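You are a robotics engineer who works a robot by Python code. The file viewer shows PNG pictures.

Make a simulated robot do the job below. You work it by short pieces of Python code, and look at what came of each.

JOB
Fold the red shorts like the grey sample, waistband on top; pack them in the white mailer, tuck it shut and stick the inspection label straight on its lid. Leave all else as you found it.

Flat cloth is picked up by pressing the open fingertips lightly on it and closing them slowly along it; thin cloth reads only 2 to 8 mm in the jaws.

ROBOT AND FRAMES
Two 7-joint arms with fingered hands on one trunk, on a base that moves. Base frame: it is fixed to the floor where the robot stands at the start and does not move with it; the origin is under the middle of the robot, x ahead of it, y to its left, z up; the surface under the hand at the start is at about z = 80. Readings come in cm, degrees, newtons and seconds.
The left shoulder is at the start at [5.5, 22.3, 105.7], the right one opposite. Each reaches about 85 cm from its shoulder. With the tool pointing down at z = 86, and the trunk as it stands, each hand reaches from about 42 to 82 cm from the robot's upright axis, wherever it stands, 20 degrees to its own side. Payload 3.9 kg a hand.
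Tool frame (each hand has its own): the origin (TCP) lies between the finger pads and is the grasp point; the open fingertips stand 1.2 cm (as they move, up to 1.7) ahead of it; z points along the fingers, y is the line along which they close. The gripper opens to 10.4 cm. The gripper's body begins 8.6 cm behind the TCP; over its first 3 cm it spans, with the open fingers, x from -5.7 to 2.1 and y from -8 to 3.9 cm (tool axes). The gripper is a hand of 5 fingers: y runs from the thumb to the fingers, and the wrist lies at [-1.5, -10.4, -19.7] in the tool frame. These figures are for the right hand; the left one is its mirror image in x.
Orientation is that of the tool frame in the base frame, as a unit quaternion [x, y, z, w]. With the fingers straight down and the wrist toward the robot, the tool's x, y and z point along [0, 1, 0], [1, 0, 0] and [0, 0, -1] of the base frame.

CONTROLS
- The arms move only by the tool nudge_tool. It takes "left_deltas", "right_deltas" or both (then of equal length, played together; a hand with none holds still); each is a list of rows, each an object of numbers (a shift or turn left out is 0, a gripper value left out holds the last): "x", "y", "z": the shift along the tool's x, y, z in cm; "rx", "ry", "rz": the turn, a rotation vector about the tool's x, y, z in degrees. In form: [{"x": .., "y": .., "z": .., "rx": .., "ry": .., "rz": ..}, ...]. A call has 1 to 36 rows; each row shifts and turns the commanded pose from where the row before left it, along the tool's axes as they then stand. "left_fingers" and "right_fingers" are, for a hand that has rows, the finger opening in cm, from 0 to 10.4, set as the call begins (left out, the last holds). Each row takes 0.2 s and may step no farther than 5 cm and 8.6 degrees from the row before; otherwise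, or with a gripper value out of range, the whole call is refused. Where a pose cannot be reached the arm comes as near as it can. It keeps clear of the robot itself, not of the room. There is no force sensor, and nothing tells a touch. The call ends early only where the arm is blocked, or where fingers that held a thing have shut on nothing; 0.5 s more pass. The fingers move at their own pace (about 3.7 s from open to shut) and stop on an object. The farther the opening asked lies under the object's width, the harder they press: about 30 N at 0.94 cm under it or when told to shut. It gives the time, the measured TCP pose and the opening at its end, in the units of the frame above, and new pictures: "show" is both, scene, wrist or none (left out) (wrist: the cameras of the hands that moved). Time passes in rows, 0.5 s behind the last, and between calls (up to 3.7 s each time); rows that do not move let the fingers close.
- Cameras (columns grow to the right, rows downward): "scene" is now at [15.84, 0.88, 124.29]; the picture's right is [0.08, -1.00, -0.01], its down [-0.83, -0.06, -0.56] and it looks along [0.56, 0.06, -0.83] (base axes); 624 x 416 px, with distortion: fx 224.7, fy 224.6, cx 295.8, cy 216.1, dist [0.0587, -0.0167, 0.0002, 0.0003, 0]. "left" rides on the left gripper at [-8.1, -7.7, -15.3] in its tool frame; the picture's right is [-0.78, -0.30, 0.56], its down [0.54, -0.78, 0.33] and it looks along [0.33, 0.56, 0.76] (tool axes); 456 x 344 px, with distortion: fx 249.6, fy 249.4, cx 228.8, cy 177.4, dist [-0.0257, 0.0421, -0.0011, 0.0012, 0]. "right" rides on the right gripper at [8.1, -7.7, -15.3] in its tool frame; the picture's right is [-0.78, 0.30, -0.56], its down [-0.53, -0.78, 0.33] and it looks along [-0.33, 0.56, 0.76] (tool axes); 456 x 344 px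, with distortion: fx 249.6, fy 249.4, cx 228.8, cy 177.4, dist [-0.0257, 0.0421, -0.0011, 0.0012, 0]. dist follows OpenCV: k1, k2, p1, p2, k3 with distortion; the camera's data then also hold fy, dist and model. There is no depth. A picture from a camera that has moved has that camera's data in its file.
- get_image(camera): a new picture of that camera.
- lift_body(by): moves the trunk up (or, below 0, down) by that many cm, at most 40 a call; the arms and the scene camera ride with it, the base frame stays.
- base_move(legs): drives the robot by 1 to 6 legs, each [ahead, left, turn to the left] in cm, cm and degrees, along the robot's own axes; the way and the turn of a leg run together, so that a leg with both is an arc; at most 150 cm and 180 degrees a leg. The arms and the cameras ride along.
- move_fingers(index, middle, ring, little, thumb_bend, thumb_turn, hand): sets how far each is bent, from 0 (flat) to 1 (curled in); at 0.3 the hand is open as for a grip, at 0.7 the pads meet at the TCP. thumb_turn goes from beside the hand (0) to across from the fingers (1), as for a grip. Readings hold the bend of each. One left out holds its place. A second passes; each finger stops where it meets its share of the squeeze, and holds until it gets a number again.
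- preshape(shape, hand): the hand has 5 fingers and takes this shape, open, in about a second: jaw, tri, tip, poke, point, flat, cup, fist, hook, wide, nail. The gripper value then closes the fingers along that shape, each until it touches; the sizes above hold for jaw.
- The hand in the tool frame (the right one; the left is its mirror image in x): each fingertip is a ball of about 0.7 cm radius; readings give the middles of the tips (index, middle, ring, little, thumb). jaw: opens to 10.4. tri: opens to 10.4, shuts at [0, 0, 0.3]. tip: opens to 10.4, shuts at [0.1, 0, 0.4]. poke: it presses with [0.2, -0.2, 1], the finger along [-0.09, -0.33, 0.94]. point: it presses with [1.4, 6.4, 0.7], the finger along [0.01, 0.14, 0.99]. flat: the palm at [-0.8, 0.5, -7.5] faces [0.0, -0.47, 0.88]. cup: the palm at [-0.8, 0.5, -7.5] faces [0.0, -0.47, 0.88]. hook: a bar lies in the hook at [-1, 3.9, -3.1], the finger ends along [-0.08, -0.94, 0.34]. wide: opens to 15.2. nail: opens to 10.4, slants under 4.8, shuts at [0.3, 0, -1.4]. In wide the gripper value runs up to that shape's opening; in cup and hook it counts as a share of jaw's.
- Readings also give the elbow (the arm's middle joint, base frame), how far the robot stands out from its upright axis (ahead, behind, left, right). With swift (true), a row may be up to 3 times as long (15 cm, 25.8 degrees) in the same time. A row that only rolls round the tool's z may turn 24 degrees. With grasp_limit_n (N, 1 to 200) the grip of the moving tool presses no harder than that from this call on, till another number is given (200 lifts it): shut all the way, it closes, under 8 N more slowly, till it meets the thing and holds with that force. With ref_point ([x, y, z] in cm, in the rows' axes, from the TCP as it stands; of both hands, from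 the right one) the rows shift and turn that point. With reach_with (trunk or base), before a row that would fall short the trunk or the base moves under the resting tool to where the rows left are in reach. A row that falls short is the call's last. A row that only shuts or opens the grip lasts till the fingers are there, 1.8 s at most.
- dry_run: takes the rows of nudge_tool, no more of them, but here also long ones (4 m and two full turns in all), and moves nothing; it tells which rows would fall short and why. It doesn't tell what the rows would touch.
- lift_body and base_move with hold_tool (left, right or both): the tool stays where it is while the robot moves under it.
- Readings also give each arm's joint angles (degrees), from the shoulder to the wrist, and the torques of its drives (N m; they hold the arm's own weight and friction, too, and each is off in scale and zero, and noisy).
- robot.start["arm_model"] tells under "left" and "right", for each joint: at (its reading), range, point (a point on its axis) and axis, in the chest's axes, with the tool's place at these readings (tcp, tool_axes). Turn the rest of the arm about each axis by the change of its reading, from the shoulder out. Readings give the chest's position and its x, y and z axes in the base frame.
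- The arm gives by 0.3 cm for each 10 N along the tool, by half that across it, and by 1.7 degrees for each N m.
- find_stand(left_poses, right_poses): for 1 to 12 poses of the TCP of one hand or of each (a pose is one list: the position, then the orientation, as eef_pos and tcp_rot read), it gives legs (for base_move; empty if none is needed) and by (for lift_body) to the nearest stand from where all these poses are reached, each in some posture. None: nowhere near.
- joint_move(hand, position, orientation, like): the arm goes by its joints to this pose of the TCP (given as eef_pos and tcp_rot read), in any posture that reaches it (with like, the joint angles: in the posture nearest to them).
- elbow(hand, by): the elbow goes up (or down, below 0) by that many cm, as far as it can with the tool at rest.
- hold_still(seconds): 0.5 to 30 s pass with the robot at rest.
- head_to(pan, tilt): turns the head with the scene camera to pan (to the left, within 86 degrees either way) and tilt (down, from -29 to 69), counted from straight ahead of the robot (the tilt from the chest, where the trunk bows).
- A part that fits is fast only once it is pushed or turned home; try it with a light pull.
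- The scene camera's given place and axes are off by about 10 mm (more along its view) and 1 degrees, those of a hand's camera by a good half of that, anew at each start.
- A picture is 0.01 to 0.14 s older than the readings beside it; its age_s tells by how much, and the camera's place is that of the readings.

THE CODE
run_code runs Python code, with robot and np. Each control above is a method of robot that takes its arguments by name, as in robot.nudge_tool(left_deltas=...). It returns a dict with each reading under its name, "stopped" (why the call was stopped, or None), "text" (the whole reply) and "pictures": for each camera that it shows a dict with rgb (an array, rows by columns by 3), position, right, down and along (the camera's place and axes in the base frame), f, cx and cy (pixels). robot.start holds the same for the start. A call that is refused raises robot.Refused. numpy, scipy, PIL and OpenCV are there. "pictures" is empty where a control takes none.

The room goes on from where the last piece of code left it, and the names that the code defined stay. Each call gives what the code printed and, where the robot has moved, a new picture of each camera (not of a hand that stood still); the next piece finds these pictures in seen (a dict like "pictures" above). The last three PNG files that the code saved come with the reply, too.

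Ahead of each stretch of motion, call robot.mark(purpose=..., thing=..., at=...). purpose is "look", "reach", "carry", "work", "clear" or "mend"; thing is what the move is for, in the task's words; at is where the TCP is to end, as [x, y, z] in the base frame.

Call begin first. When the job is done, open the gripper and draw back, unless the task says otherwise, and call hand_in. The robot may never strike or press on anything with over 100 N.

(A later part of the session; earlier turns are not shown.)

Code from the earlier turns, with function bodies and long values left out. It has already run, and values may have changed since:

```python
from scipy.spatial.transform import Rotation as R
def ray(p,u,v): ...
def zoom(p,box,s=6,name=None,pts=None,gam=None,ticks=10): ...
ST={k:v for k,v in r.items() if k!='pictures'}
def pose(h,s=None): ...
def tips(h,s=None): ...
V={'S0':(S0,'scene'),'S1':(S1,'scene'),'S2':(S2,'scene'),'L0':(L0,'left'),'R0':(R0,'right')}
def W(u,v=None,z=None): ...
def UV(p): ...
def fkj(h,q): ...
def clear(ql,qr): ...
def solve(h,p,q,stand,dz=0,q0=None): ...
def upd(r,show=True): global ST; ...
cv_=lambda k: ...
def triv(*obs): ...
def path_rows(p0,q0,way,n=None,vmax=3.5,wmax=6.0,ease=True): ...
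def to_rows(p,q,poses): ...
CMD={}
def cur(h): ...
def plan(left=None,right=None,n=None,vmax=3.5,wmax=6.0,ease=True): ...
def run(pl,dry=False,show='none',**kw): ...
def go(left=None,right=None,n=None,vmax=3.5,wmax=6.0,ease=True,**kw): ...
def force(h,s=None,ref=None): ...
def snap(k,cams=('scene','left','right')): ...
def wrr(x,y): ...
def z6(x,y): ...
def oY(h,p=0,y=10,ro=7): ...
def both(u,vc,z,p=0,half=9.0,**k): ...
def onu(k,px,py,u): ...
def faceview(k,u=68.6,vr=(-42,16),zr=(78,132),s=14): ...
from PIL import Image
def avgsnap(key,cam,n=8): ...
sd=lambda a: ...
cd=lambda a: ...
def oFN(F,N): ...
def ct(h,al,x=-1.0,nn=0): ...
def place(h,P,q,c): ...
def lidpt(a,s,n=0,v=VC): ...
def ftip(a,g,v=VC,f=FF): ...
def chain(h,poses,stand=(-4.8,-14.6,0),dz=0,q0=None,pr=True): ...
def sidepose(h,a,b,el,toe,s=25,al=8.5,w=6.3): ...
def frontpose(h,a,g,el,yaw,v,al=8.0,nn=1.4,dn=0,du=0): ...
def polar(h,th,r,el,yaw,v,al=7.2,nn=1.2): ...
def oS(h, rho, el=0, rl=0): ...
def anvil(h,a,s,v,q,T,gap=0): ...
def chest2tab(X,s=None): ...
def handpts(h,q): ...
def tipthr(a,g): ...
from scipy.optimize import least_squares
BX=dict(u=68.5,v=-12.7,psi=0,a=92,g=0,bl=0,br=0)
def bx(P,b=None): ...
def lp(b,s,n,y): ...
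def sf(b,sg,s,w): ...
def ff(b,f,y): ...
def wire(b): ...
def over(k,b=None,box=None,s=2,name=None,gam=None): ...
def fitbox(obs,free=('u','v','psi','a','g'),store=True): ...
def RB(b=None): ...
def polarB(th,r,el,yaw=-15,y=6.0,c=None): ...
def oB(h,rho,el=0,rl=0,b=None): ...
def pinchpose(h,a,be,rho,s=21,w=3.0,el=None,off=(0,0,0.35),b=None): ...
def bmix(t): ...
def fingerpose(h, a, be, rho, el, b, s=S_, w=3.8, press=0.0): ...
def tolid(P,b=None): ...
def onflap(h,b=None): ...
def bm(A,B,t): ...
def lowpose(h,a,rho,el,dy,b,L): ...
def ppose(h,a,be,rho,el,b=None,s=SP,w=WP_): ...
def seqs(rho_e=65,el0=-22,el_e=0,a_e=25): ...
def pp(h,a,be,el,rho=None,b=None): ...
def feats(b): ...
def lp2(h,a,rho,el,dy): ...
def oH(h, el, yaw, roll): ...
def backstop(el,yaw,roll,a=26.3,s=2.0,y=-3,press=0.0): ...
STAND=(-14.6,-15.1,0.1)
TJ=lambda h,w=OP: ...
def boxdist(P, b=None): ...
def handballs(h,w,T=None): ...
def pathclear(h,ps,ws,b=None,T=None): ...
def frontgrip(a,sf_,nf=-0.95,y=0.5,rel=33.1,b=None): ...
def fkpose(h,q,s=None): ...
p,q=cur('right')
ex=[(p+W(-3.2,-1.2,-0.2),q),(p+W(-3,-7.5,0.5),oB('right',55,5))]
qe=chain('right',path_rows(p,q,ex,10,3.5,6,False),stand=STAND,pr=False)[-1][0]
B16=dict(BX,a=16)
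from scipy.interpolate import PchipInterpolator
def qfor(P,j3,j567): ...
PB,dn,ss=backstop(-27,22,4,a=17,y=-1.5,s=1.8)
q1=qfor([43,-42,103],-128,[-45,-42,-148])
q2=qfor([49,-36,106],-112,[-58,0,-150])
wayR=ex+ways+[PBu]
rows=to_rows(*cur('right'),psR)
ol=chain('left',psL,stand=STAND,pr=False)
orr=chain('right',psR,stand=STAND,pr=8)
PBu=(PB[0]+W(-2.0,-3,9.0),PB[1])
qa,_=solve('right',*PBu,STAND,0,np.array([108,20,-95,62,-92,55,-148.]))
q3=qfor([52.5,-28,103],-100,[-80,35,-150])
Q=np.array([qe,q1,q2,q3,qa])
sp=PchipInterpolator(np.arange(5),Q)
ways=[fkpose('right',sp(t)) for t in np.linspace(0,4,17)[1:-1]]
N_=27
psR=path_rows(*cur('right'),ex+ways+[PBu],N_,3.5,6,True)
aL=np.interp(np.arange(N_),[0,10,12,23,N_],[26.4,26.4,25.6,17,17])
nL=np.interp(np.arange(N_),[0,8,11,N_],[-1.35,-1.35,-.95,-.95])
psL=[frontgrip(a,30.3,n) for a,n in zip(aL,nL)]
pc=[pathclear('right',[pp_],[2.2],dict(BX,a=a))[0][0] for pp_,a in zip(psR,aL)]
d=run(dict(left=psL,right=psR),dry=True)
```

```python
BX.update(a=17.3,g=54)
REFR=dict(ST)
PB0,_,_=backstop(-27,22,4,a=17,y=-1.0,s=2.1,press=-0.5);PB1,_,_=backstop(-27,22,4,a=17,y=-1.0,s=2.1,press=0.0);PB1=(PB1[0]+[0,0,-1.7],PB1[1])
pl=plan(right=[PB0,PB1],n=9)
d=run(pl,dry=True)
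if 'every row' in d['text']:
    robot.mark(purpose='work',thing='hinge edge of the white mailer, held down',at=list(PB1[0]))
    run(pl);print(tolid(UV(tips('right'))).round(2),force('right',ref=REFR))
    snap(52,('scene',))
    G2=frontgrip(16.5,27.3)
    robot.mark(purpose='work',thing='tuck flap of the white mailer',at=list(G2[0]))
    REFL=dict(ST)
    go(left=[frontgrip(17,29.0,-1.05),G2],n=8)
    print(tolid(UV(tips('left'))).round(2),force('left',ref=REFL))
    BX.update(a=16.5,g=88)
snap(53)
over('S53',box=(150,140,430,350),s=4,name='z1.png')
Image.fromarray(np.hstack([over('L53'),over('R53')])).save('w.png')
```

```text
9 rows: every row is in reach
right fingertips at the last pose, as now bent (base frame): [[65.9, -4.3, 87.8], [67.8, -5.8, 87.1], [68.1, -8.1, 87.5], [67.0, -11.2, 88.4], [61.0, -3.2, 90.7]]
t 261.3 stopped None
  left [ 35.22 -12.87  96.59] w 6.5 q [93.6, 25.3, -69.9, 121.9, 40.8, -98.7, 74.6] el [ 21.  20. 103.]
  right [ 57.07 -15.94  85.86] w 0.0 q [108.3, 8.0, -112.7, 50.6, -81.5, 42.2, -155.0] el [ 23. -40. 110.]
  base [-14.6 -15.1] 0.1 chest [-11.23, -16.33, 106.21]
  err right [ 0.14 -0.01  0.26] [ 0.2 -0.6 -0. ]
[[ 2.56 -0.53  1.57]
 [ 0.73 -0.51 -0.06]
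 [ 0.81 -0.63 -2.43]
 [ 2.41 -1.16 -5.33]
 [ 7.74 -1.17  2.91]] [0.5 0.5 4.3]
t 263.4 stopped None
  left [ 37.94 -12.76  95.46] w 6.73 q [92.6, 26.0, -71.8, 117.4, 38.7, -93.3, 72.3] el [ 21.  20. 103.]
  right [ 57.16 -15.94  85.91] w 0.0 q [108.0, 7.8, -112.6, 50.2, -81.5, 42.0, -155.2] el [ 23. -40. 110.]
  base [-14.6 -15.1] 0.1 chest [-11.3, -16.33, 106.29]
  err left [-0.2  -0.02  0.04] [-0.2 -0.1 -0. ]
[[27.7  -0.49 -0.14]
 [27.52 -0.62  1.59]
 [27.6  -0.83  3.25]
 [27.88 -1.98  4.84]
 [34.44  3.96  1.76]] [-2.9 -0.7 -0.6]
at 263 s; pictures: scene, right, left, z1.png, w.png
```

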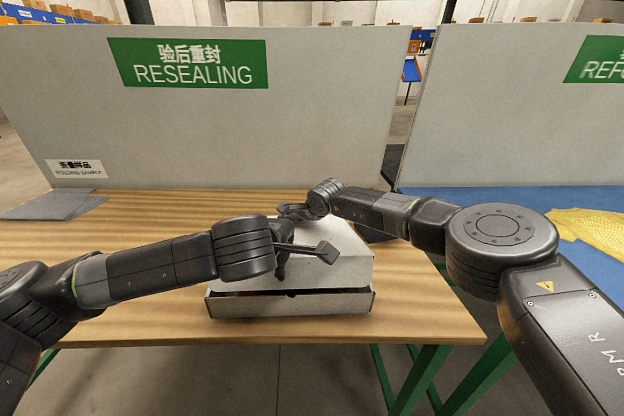

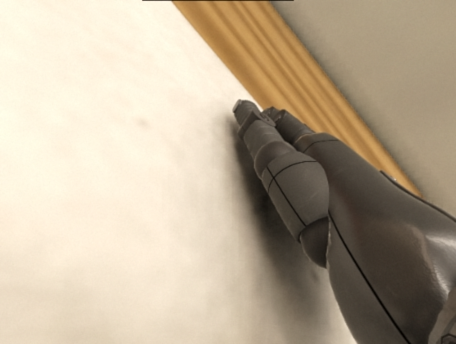

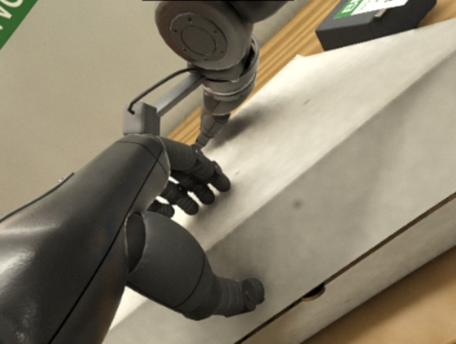

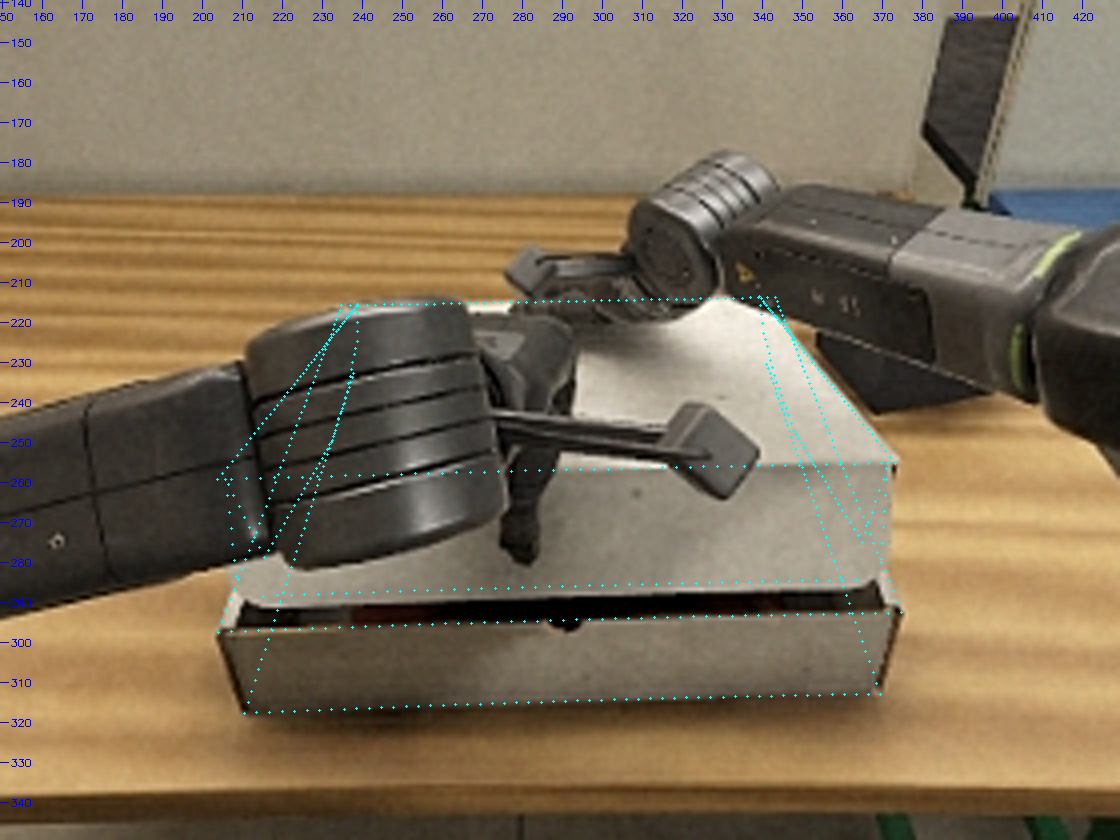

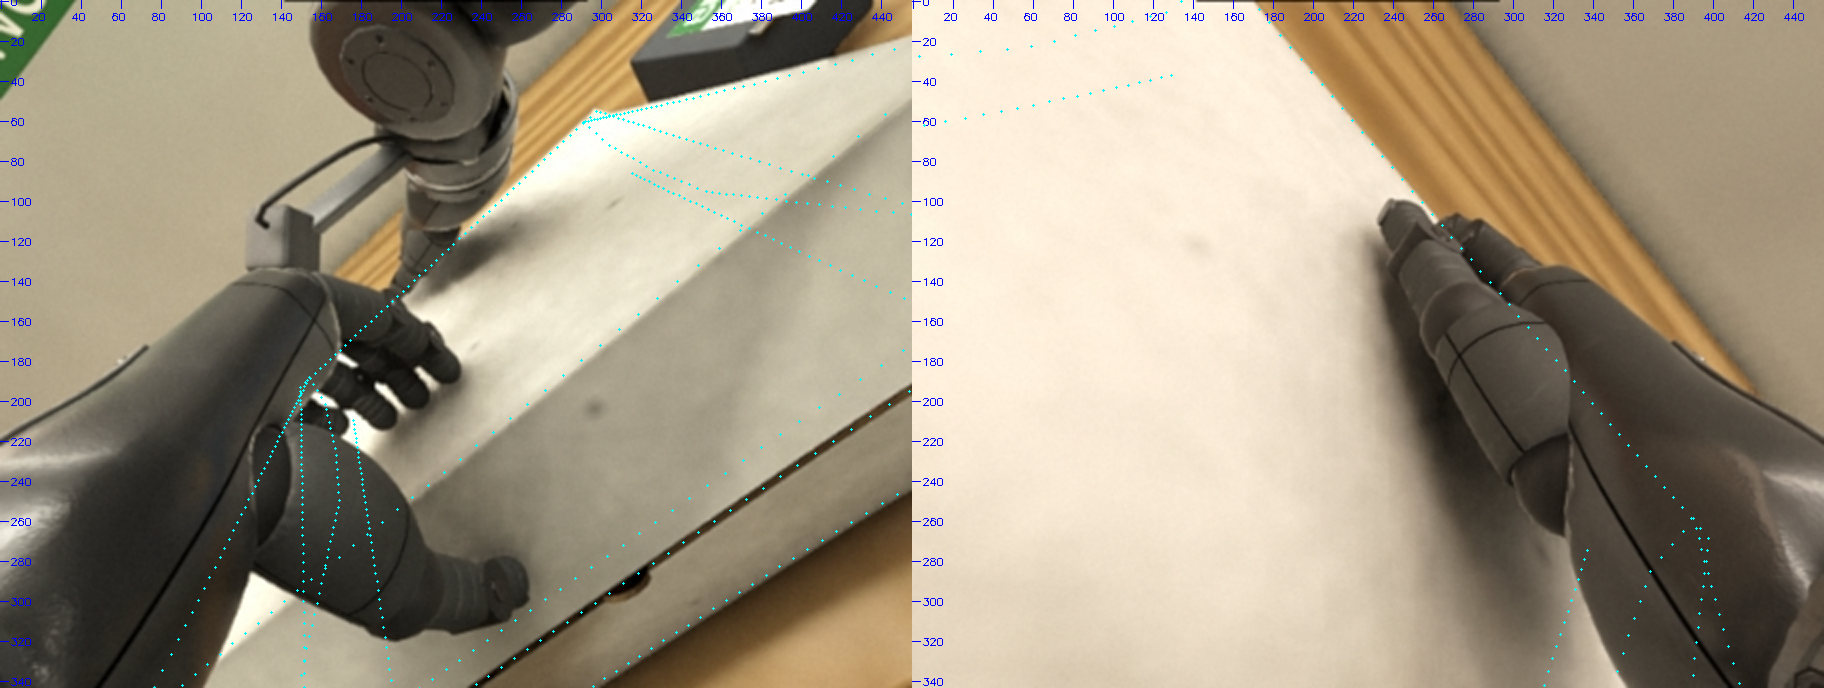

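```python
def line2(*obs):
    # lines along the box's y axis: returns (x,z) in box frame from pixels in 2+ views
    A=[];bb=[]
    for k,px in obs:
        o,d=ray(cv_(k),*px);o=RB().inv().apply(UV(o)-[BX['u'],BX['v'],0]);d=RB().inv().apply(UV(d))
        n=np.array([d[2],-d[0]]);n/=np.linalg.norm(n);A.append(n);bb.append(n@o[[0,2]])
    return np.linalg.lstsq(np.array(A),np.array(bb),rcond=None)[0].round(2)
def rayx(k,px,z):
    o,d=ray(cv_(k),*px);o=RB().inv().apply(UV(o)-[BX['u'],BX['v'],0]);d=RB().inv().apply(UV(d));return (o+d*(z-o[2])/d[2]).round(2)
zoom(V['S53'][0],(280,245,385,320),9,'z1.png',gam=0.8)
zoom(V['L53'][0],(270,150,456,330),6,'z2.png',gam=0.9)
for k in('S53','L53'): print(RB().inv().apply(UV(cv_(k)['position'])-[BX['u'],BX['v'],0]).round(1))
```

```text
[-66.7  -0.4 129.2]
[-42.7  -5.  108. ]
at 263 s; pictures: z1.png, z2.png
```

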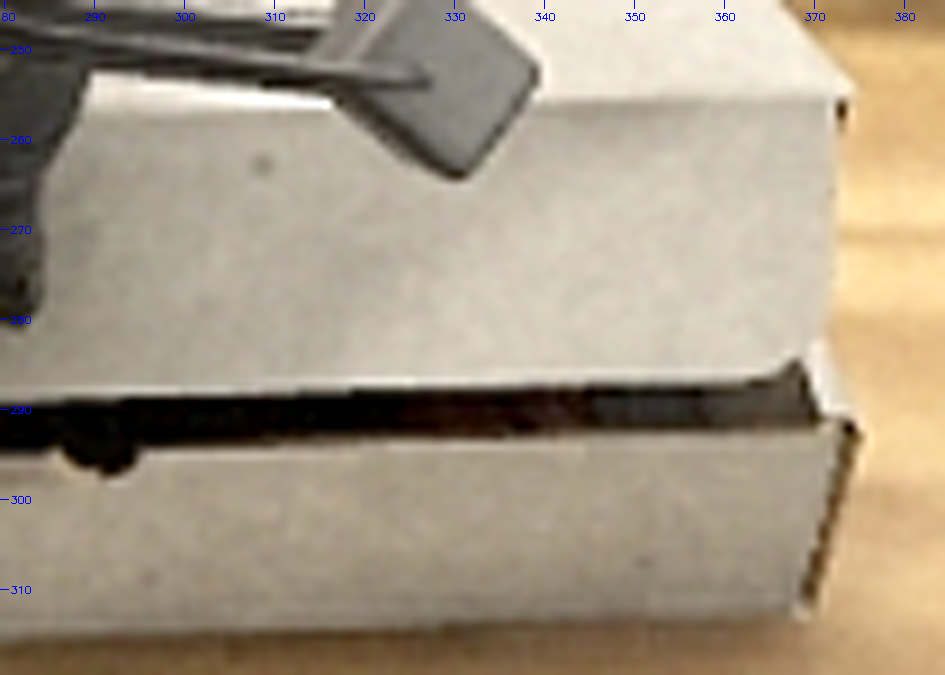

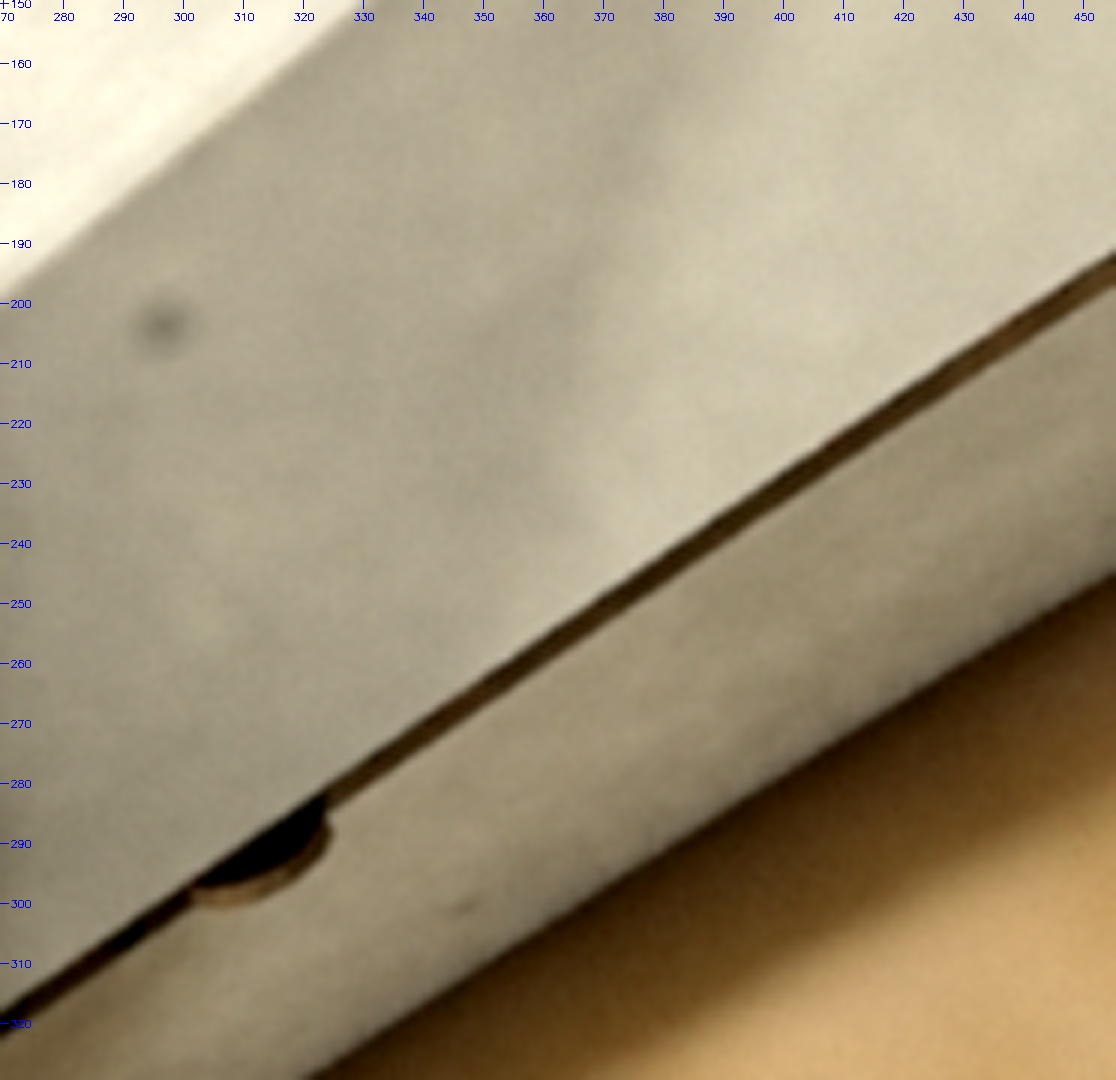

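```python
print('flap edge',line2(('S53',(320,288.2)),('L53',(370,248.2))))
print('wall outer top',line2(('S53',(320,294.0)),('L53',(370,252.7))),rayx('L53',(370,252.7),87.4),rayx('S53',(320,294),87.4))
print('wall bottom',rayx('L53',(370,298.3),80.15),rayx('S53',(320,314.3),80.15))
print('crease',line2(('S53',(305,256.8)),('L53',(300,175))))
print('spot',RB().inv().apply(triv(('S53',(308.7,262.7)),('L53',(296.7,203.5)))[0]-[BX['u'],BX['v'],0]))
print('tips',RB().inv().apply(UV(tips('left'))-[BX['u'],BX['v'],0]).round(2))
```

```text
flap edge [-34.94  91.03]
wall outer top [-33.59  87.51] [-33.54  -5.47  87.4 ] [-33.5   -6.62  87.4 ]
wall bottom [-33.66  -2.81  80.15] [-33.52  -6.98  80.15]
crease [-33.45  98.51]
spot [-32.60178433  -3.99826944  96.1       ]
tips [[-26.3   -0.14  96.21]
 [-26.09   1.59  96.28]
 [-26.11   3.25  96.5 ]
 [-26.03   4.84  97.68]
 [-34.06   1.76  93.96]]
at 263 s; pictures: none, as the robot has not moved
```

```python
robot.mark(purpose='work',thing='tuck flap of the white mailer',at=list(frontgrip(15.5,25.4)[0]))
upd(robot.move_fingers(index=0.2,middle=0.2,ring=0.24,hand='right'))
print(tolid(UV(tips('right'))).round(2),force('right',ref=REFR),UV(pose('right')[0]-cur('right')[0]).round(2))
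go(left=[frontgrip(15.3,25.4,-1.2)],n=7)
BX.update(a=15,g=101)
print(tolid(UV(tips('left'))).round(2),force('left',ref=REFL))
snap(54)
over('S54',box=(190,190,390,330),s=6,name='z1.png')
zoom(V['L54'][0],(200,120,456,344),4,'z2.png',gam=0.9)
print('tips',RB().inv().apply(UV(tips('left'))-[BX['u'],BX['v'],0]).round(2))
```

```text
t 264.7 stopped None
  left [ 37.97 -12.75  95.45] w 6.83 q [92.6, 26.0, -71.8, 117.4, 38.7, -93.4, 72.4] el [ 21.  20. 103.]
  right [ 57.3  -15.95  86.12] w 3.89 q [108.2, 7.9, -112.8, 50.4, -81.8, 41.7, -154.9] el [ 23. -40. 110.]
  base [-14.6 -15.1] 0.1 chest [-11.27, -16.33, 106.29]
[[ 2.43 -0.59  1.58]
 [ 0.8  -0.61 -0.12]
 [ 1.04 -0.51 -2.33]
 [ 2.32 -1.59 -5.36]
 [ 7.63 -1.63  2.88]] [7.1 2.  6.8] [ 0.37 -0.02  0.52]
t 266.6 stopped None
  left [ 39.44 -12.8   94.61] w 6.67 q [91.5, 26.0, -72.5, 114.8, 36.9, -90.4, 70.9] el [ 21.  20. 102.]
  right [ 57.29 -15.92  86.21] w 3.83 q [108.2, 7.8, -112.7, 50.1, -81.7, 41.6, -155.1] el [ 23. -40. 110.]
  base [-14.6 -15.1] 0.1 chest [-11.38, -16.32, 106.3]
  err left [-0.44 -0.1   0.08] [-0.1  0.6 -0.2]
[[25.94 -1.28 -0.16]
 [25.72 -1.37  1.49]
 [25.56 -1.72  3.05]
 [25.86 -2.95  4.64]
 [32.8   3.03  1.83]] [-9.  -0.6 -0.2]
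tips [[-24.73  -0.16  95.46]
 [-24.49   1.49  95.48]
 [-24.24   3.05  95.78]
 [-24.21   4.64  97.04]
 [-32.47   1.83  93.07]]
at 267 s; pictures: scene, right, left, z1.png, z2.png
```

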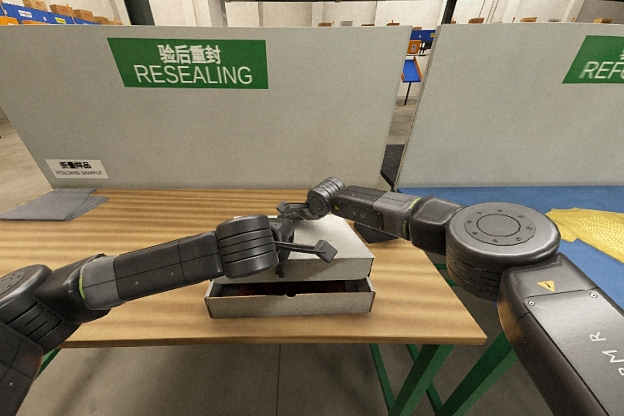

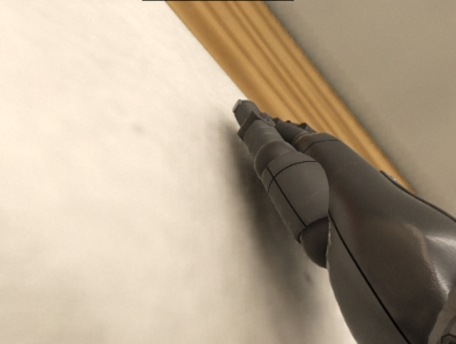

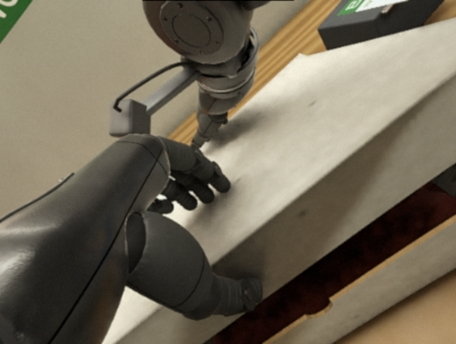

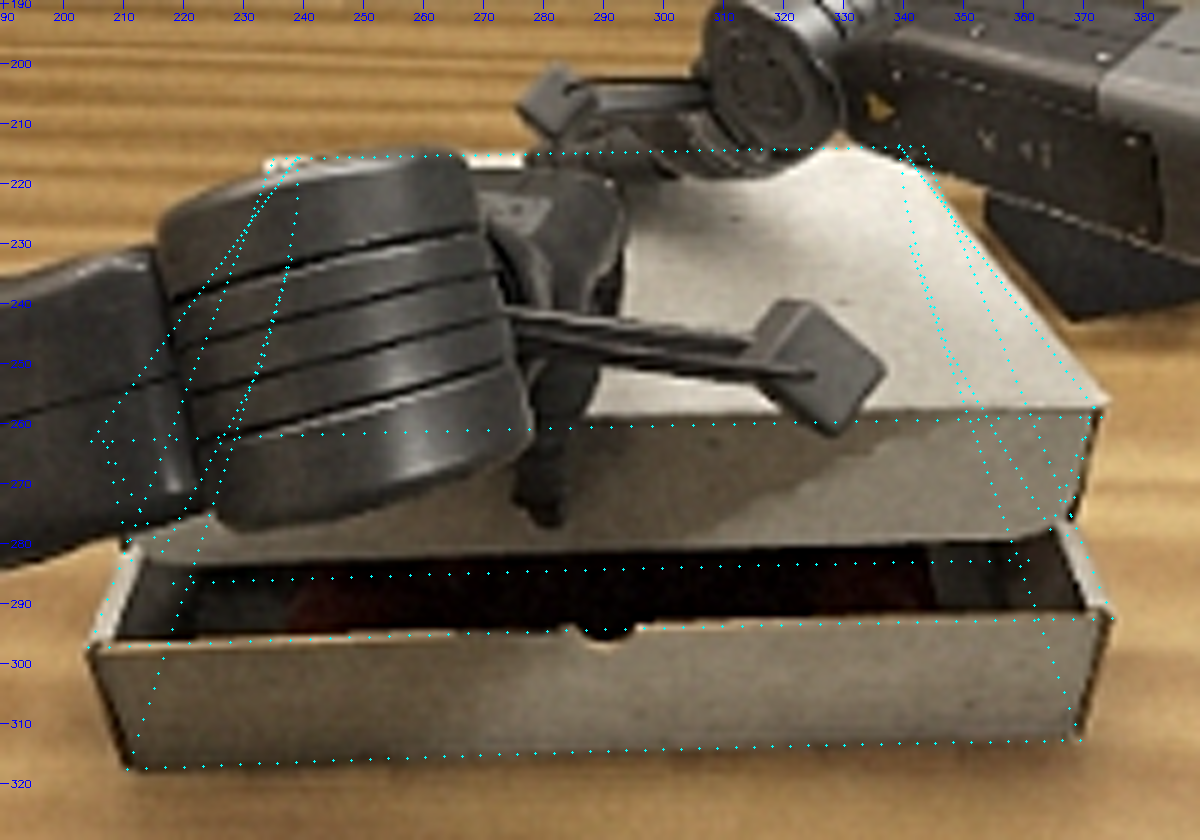

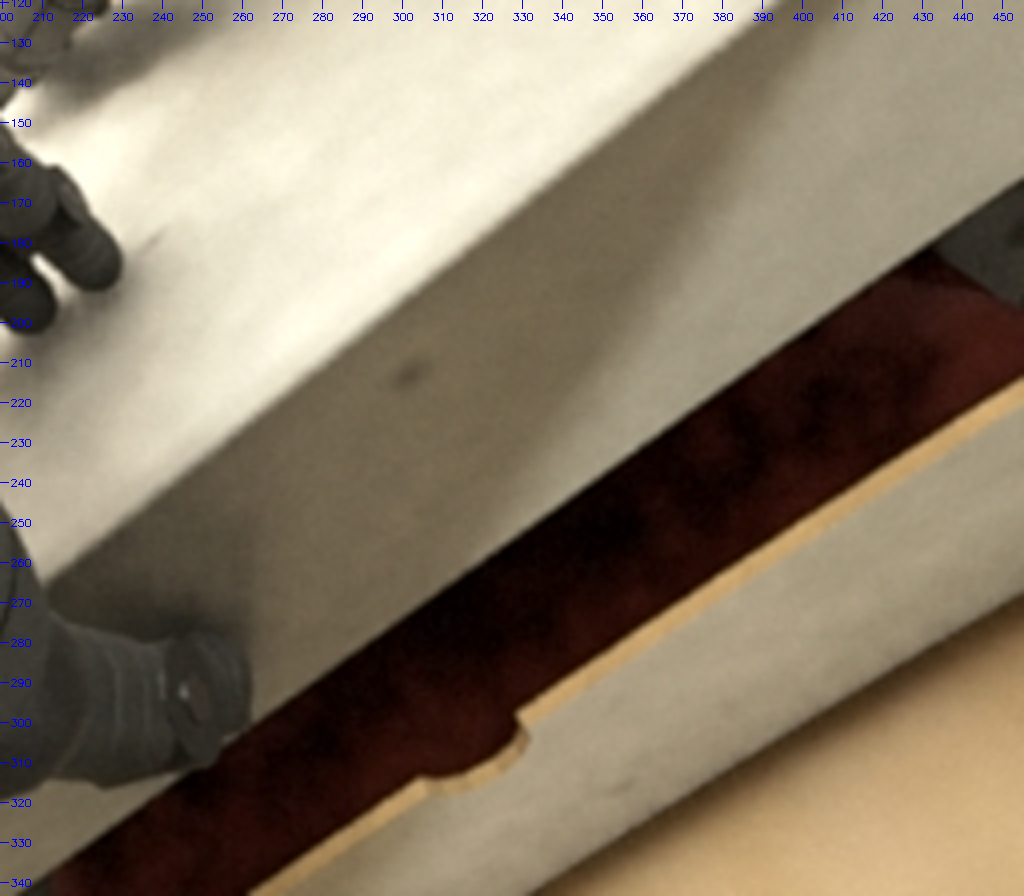

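```python
print('flap edge',line2(('S54',(320,280.2)),('L54',(370,223))),'wall',rayx('L54',(370,273.5),87.4))
way=[frontgrip(a,s,n) for a,s,n in((13,25.5,-1.15),(10.5,25.65,-1.05),(7.3,25.8,-1.0))]
pl=plan(left=way,n=9)
d=run(pl,dry=True)
if 'every row' in d['text']:
    robot.mark(purpose='work',thing='tuck flap of the white mailer',at=list(way[-1][0]))
    run(pl)
    BX.update(a=7.8,g=103)
print(tolid(UV(tips('left'))).round(2),force('left',ref=REFL))
snap(55)
over('S55',box=(190,190,390,330),s=6,name='z1.png')
zoom(V['L55'][0],(200,60,456,344),4,'z2.png',gam=0.9)
print('tips',RB().inv().apply(UV(tips('left'))-[BX['u'],BX['v'],0]).round(2))
```

```text
flap edge [-32.15  90.26] wall [-33.52  -4.55  87.4 ]
9 rows: every row is in reach
left fingertips at the last pose, as now bent (base frame): [[43.6, -9.0, 91.8], [43.7, -7.4, 91.9], [43.7, -5.8, 92.2], [43.3, -4.3, 93.3], [36.3, -8.3, 88.3]]
t 268.9 stopped stopped in row 5 (left hand): the held thing left the tool; the commanded pose is now the measured one
  left [ 38.9  -12.69  92.92] w 6.53 q [88.7, 27.1, -74.9, 118.9, 29.6, -90.1, 74.0] el [ 20.  21. 101.]
  right [ 57.45 -15.86  86.38] w 3.83 q [108.6, 8.2, -113.0, 51.1, -82.5, 40.8, -154.0] el [ 23. -40. 110.]
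  base [-14.6 -15.1] 0.1 chest [-11.28, -16.3, 106.28]
  err left [0.15 0.06 2.52] [ 0.4  4.8 -0.1]
[[ 2.598e+01 -3.030e+00 -3.000e-02]
 [ 2.561e+01 -3.100e+00  1.530e+00]
 [ 2.557e+01 -3.420e+00  3.180e+00]
 [ 2.580e+01 -4.650e+00  4.780e+00]
 [ 3.287e+01  7.500e-01  1.940e+00]] [-2.2 -0.7 -1.7]
tips [[-2.533e+01 -3.000e-02  9.403e+01]
 [-2.495e+01  1.530e+00  9.405e+01]
 [-2.487e+01  3.180e+00  9.436e+01]
 [-2.493e+01  4.780e+00  9.561e+01]
 [-3.267e+01  1.940e+00  9.122e+01]]
at 269 s; pictures: scene, left, z1.png, z2.png
```

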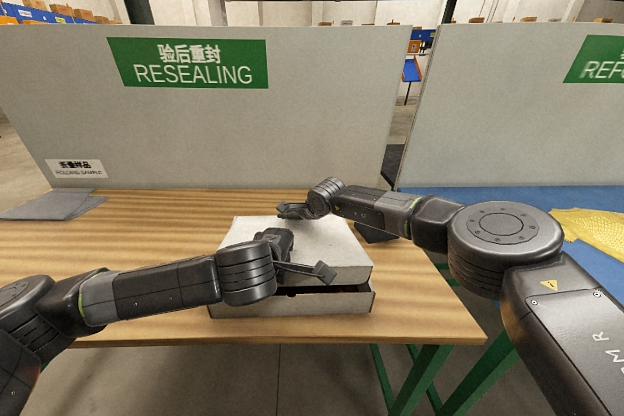

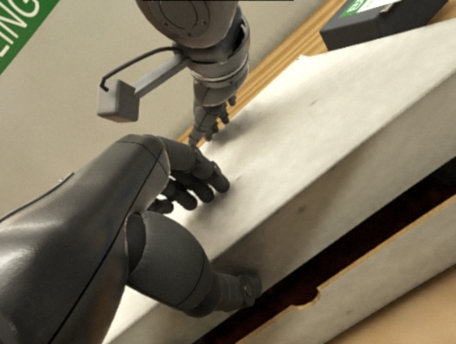

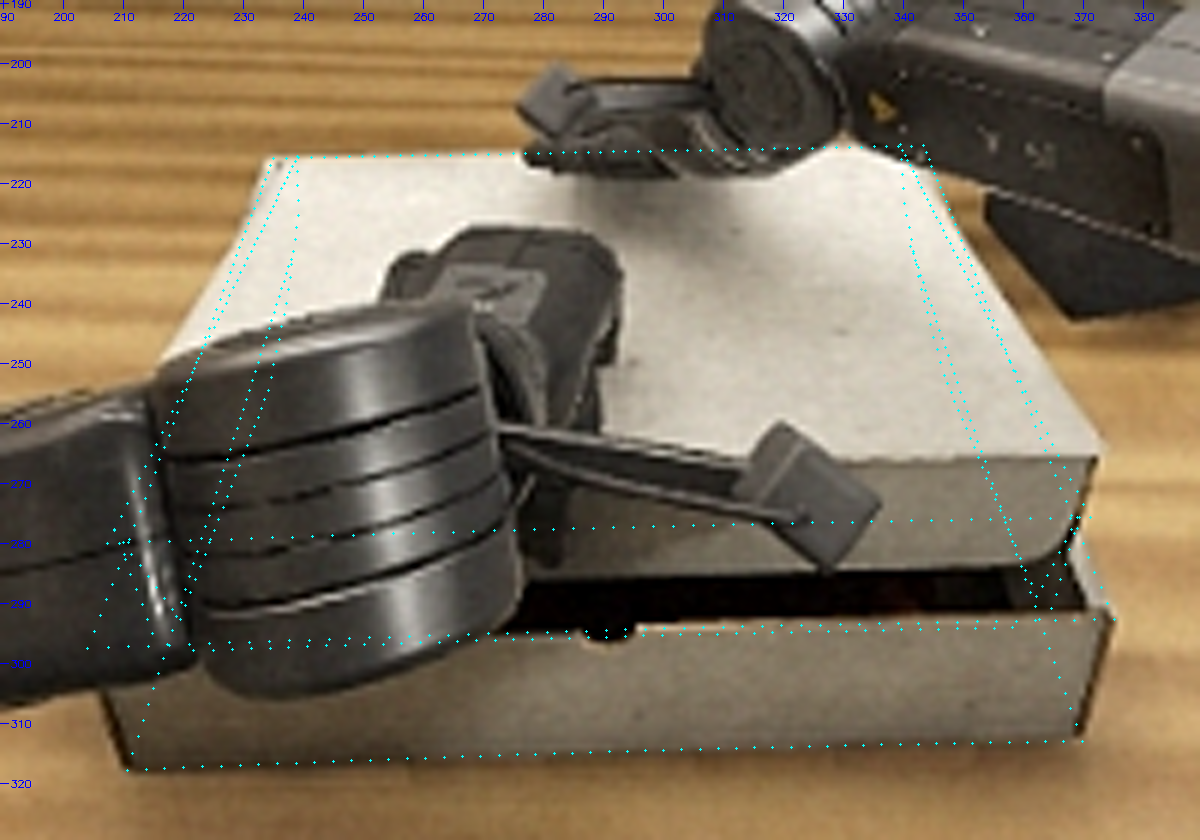

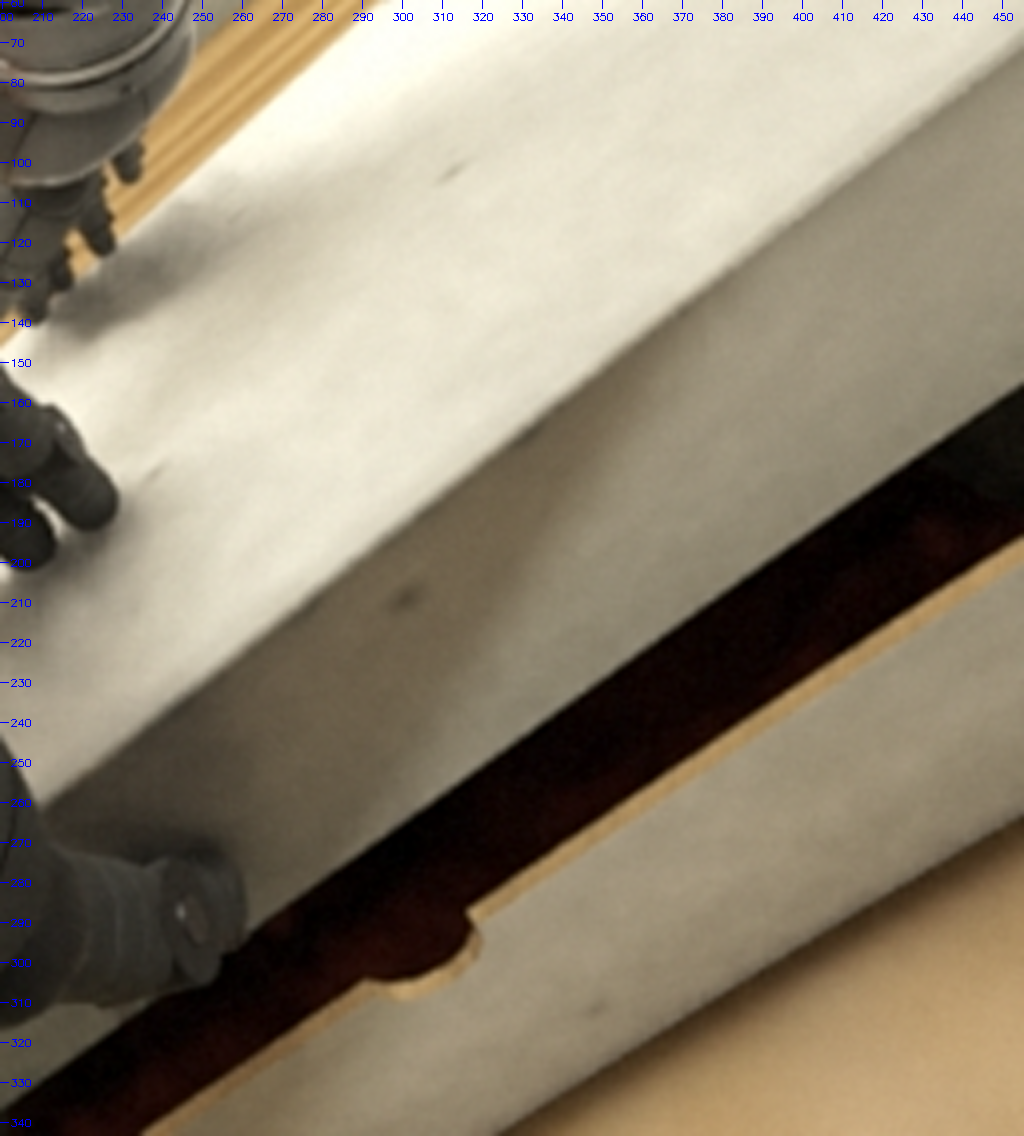

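```python
way=[frontgrip(a,s,n) for a,s,n in((10,25.85,-1.0),(7.3,25.95,-1.0))]
pl=plan(left=way,n=6)
d=run(pl,dry=True)
if 'every row' in d['text']:
    robot.mark(purpose='work',thing='tuck flap of the white mailer',at=list(way[-1][0]))
    run(pl)
print(tolid(UV(tips('left'))).round(2),force('left',ref=REFL))
snap(56)
over('S56',box=(190,190,390,330),s=6,name='z1.png')
zoom(V['L56'][0],(200,60,456,344),4,'z2.png',gam=0.9)
print('tips',RB().inv().apply(UV(tips('left'))-[BX['u'],BX['v'],0]).round(2).tolist())
```

```text
6 rows: every row is in reach
left fingertips at the last pose, as now bent (base frame): [[43.8, -9.2, 91.7], [43.8, -7.5, 91.7], [43.8, -5.9, 92.1], [43.4, -4.3, 93.2], [36.5, -8.3, 88.3]]
t 270.7 stopped None
  left [ 38.62 -12.75  90.44] w 6.44 q [84.6, 27.9, -78.6, 121.5, 19.2, -88.8, 77.4] el [20. 21. 99.]
  right [ 57.57 -15.87  86.56] w 3.76 q [108.5, 8.2, -112.8, 50.8, -82.5, 40.6, -154.2] el [ 23. -40. 110.]
  base [-14.6 -15.1] 0.1 chest [-11.34, -16.28, 106.29]
  err left [0.02 0.   0.02] [0.2 0.  0.1]
[[26.06 -0.83 -0.06]
 [25.75 -0.88  1.51]
 [25.69 -1.21  3.17]
 [26.01 -2.39  4.78]
 [32.81  3.56  1.73]] [-3.3  0.2 -1.9]
tips [[-25.71, -0.06, 91.86], [-25.39, 1.51, 91.87], [-25.29, 3.17, 92.19], [-25.45, 4.78, 93.4], [-32.99, 1.73, 88.43]]
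at 271 s; pictures: scene, left, z1.png, z2.png
```

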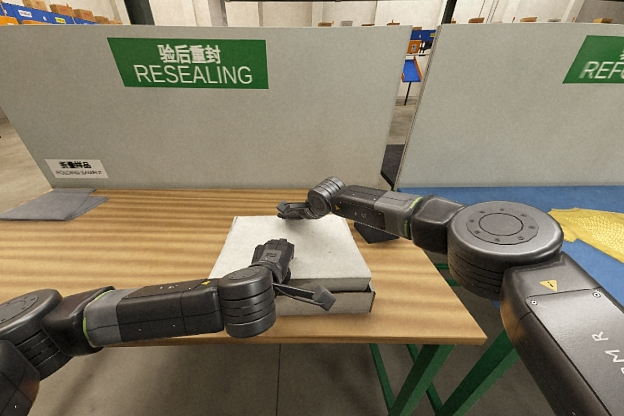

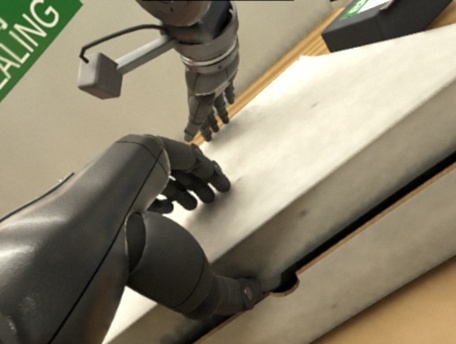

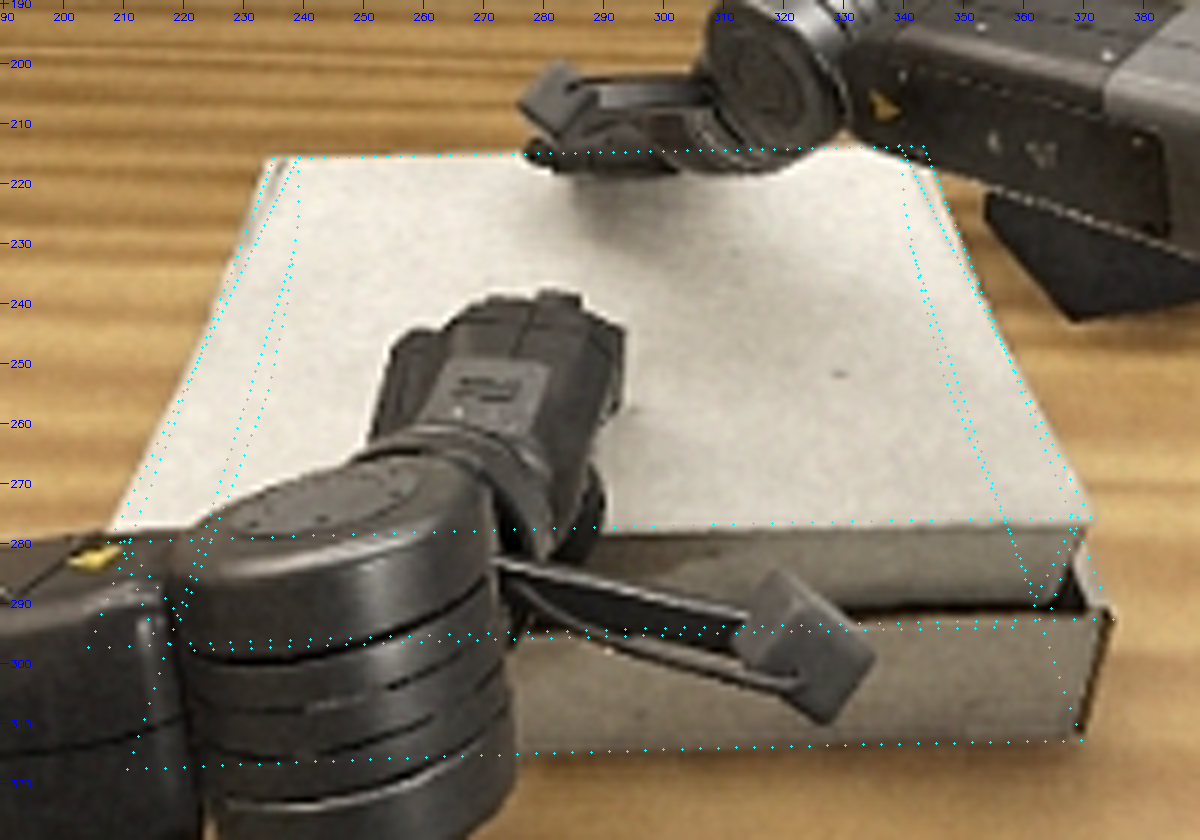

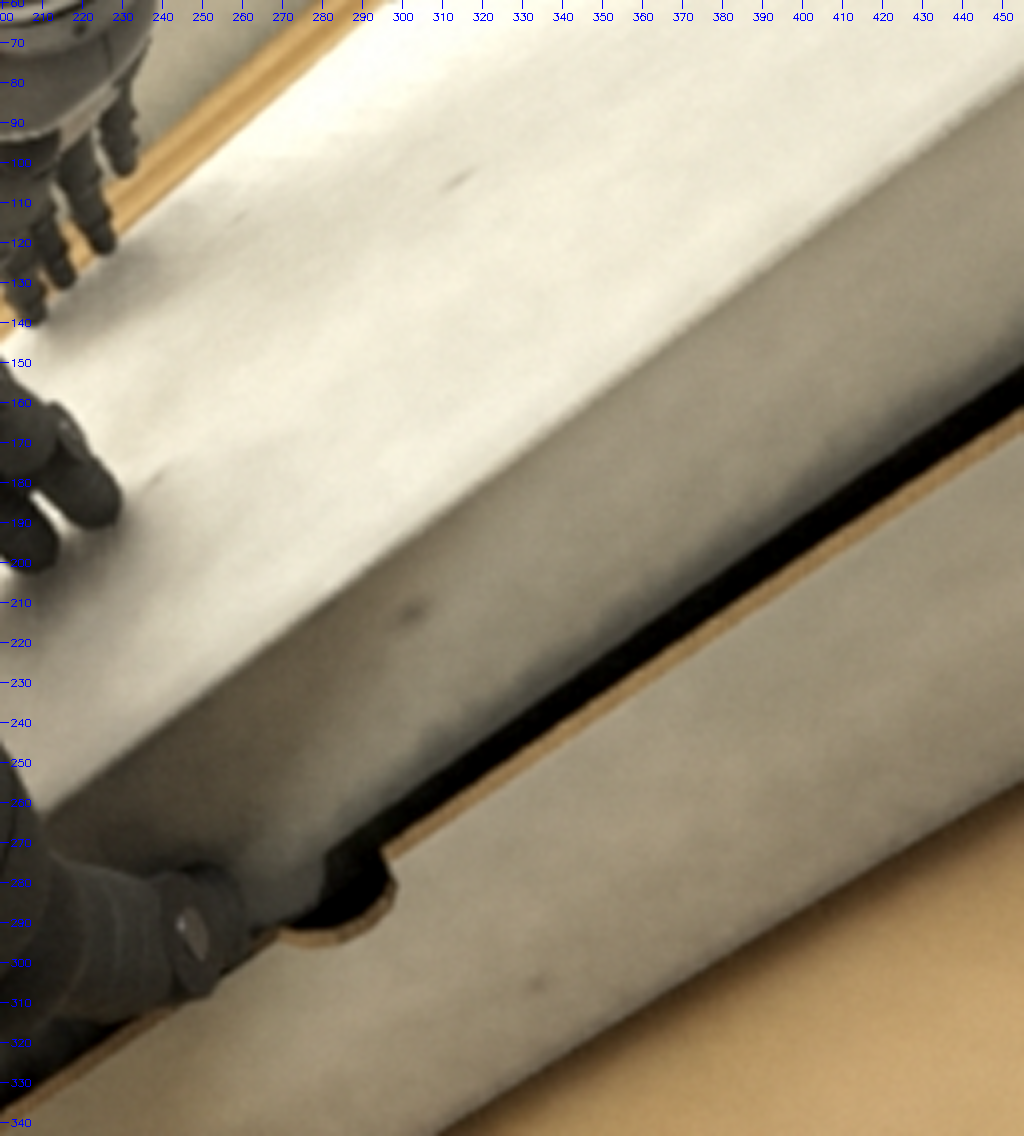

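```python
way=[frontgrip(7.3,27.3,-1.1,rel=28),frontgrip(6.5,28.6,-1.0,rel=22),frontgrip(3.0,29.0,-0.95,rel=15),frontgrip(0,29.0,-0.55,rel=10)]
pl=plan(left=way,n=14)
for (p,q) in pl['left'][::2]: print(RB().inv().apply(UV(p+q.apply(TJ('left')[[0,4]]))-[BX['u'],BX['v'],0]).round(1).tolist())
d=run(pl,dry=True)
if 'every row' in d['text']:
    robot.mark(purpose='work',thing='lid of the white mailer, pressed home',at=list(way[-1][0]))
    run(pl)
    BX.update(a=0,g=90,bl=90,br=90)
print(tolid(UV(tips('left'))).round(2),force('left',ref=REFL))
snap(57)
over('S57',box=(190,190,390,330),s=6,name='z1.png')
zoom(V['L57'][0],(200,20,456,344),4,'z2.png',gam=0.9)
```

```text
[[-25.8, -0.1, 91.8], [-32.9, 1.8, 88.4]]
[[-26.3, -0.1, 92.0], [-33.6, 1.8, 88.9]]
[[-27.1, -0.1, 92.0], [-34.5, 1.8, 89.3]]
[[-28.0, -0.1, 91.9], [-35.5, 1.8, 89.6]]
[[-28.7, -0.1, 91.4], [-36.3, 1.9, 89.5]]
[[-29.1, -0.1, 89.5], [-36.8, 1.9, 88.0]]
[[-29.1, -0.1, 88.2], [-36.9, 1.9, 86.9]]
14 rows: every row is in reach
left fingertips at the last pose, as now bent (base frame): [[40.4, -9.6, 88.0], [40.5, -7.9, 88.0], [40.6, -6.3, 88.4], [40.5, -4.8, 89.6], [32.3, -8.7, 86.8]]
t 274.0 stopped None
  left [ 35.15 -12.93  87.88] w 6.63 q [84.8, 26.1, -75.1, 119.9, 35.9, -93.8, 75.1] el [20. 20. 99.]
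  right [ 57.64 -15.92  86.66] w 3.83 q [108.8, 8.4, -113.0, 51.5, -82.9, 40.2, -153.7] el [ 23. -40. 110.]
  base [-14.6 -15.1] 0.1 chest [-11.26, -16.32, 106.24]
  err left [ 0.16 -0.11  0.11] [-0.2 -0.3 -0. ]
[[28.95 -0.75 -0.18]
 [28.63 -0.88  1.49]
 [28.43 -1.07  3.03]
 [28.26 -2.35  4.6 ]
 [36.62  0.68  1.81]] [ 1.8 -0.9  1.4]
at 274 s; pictures: scene, left, z1.png, z2.png
```

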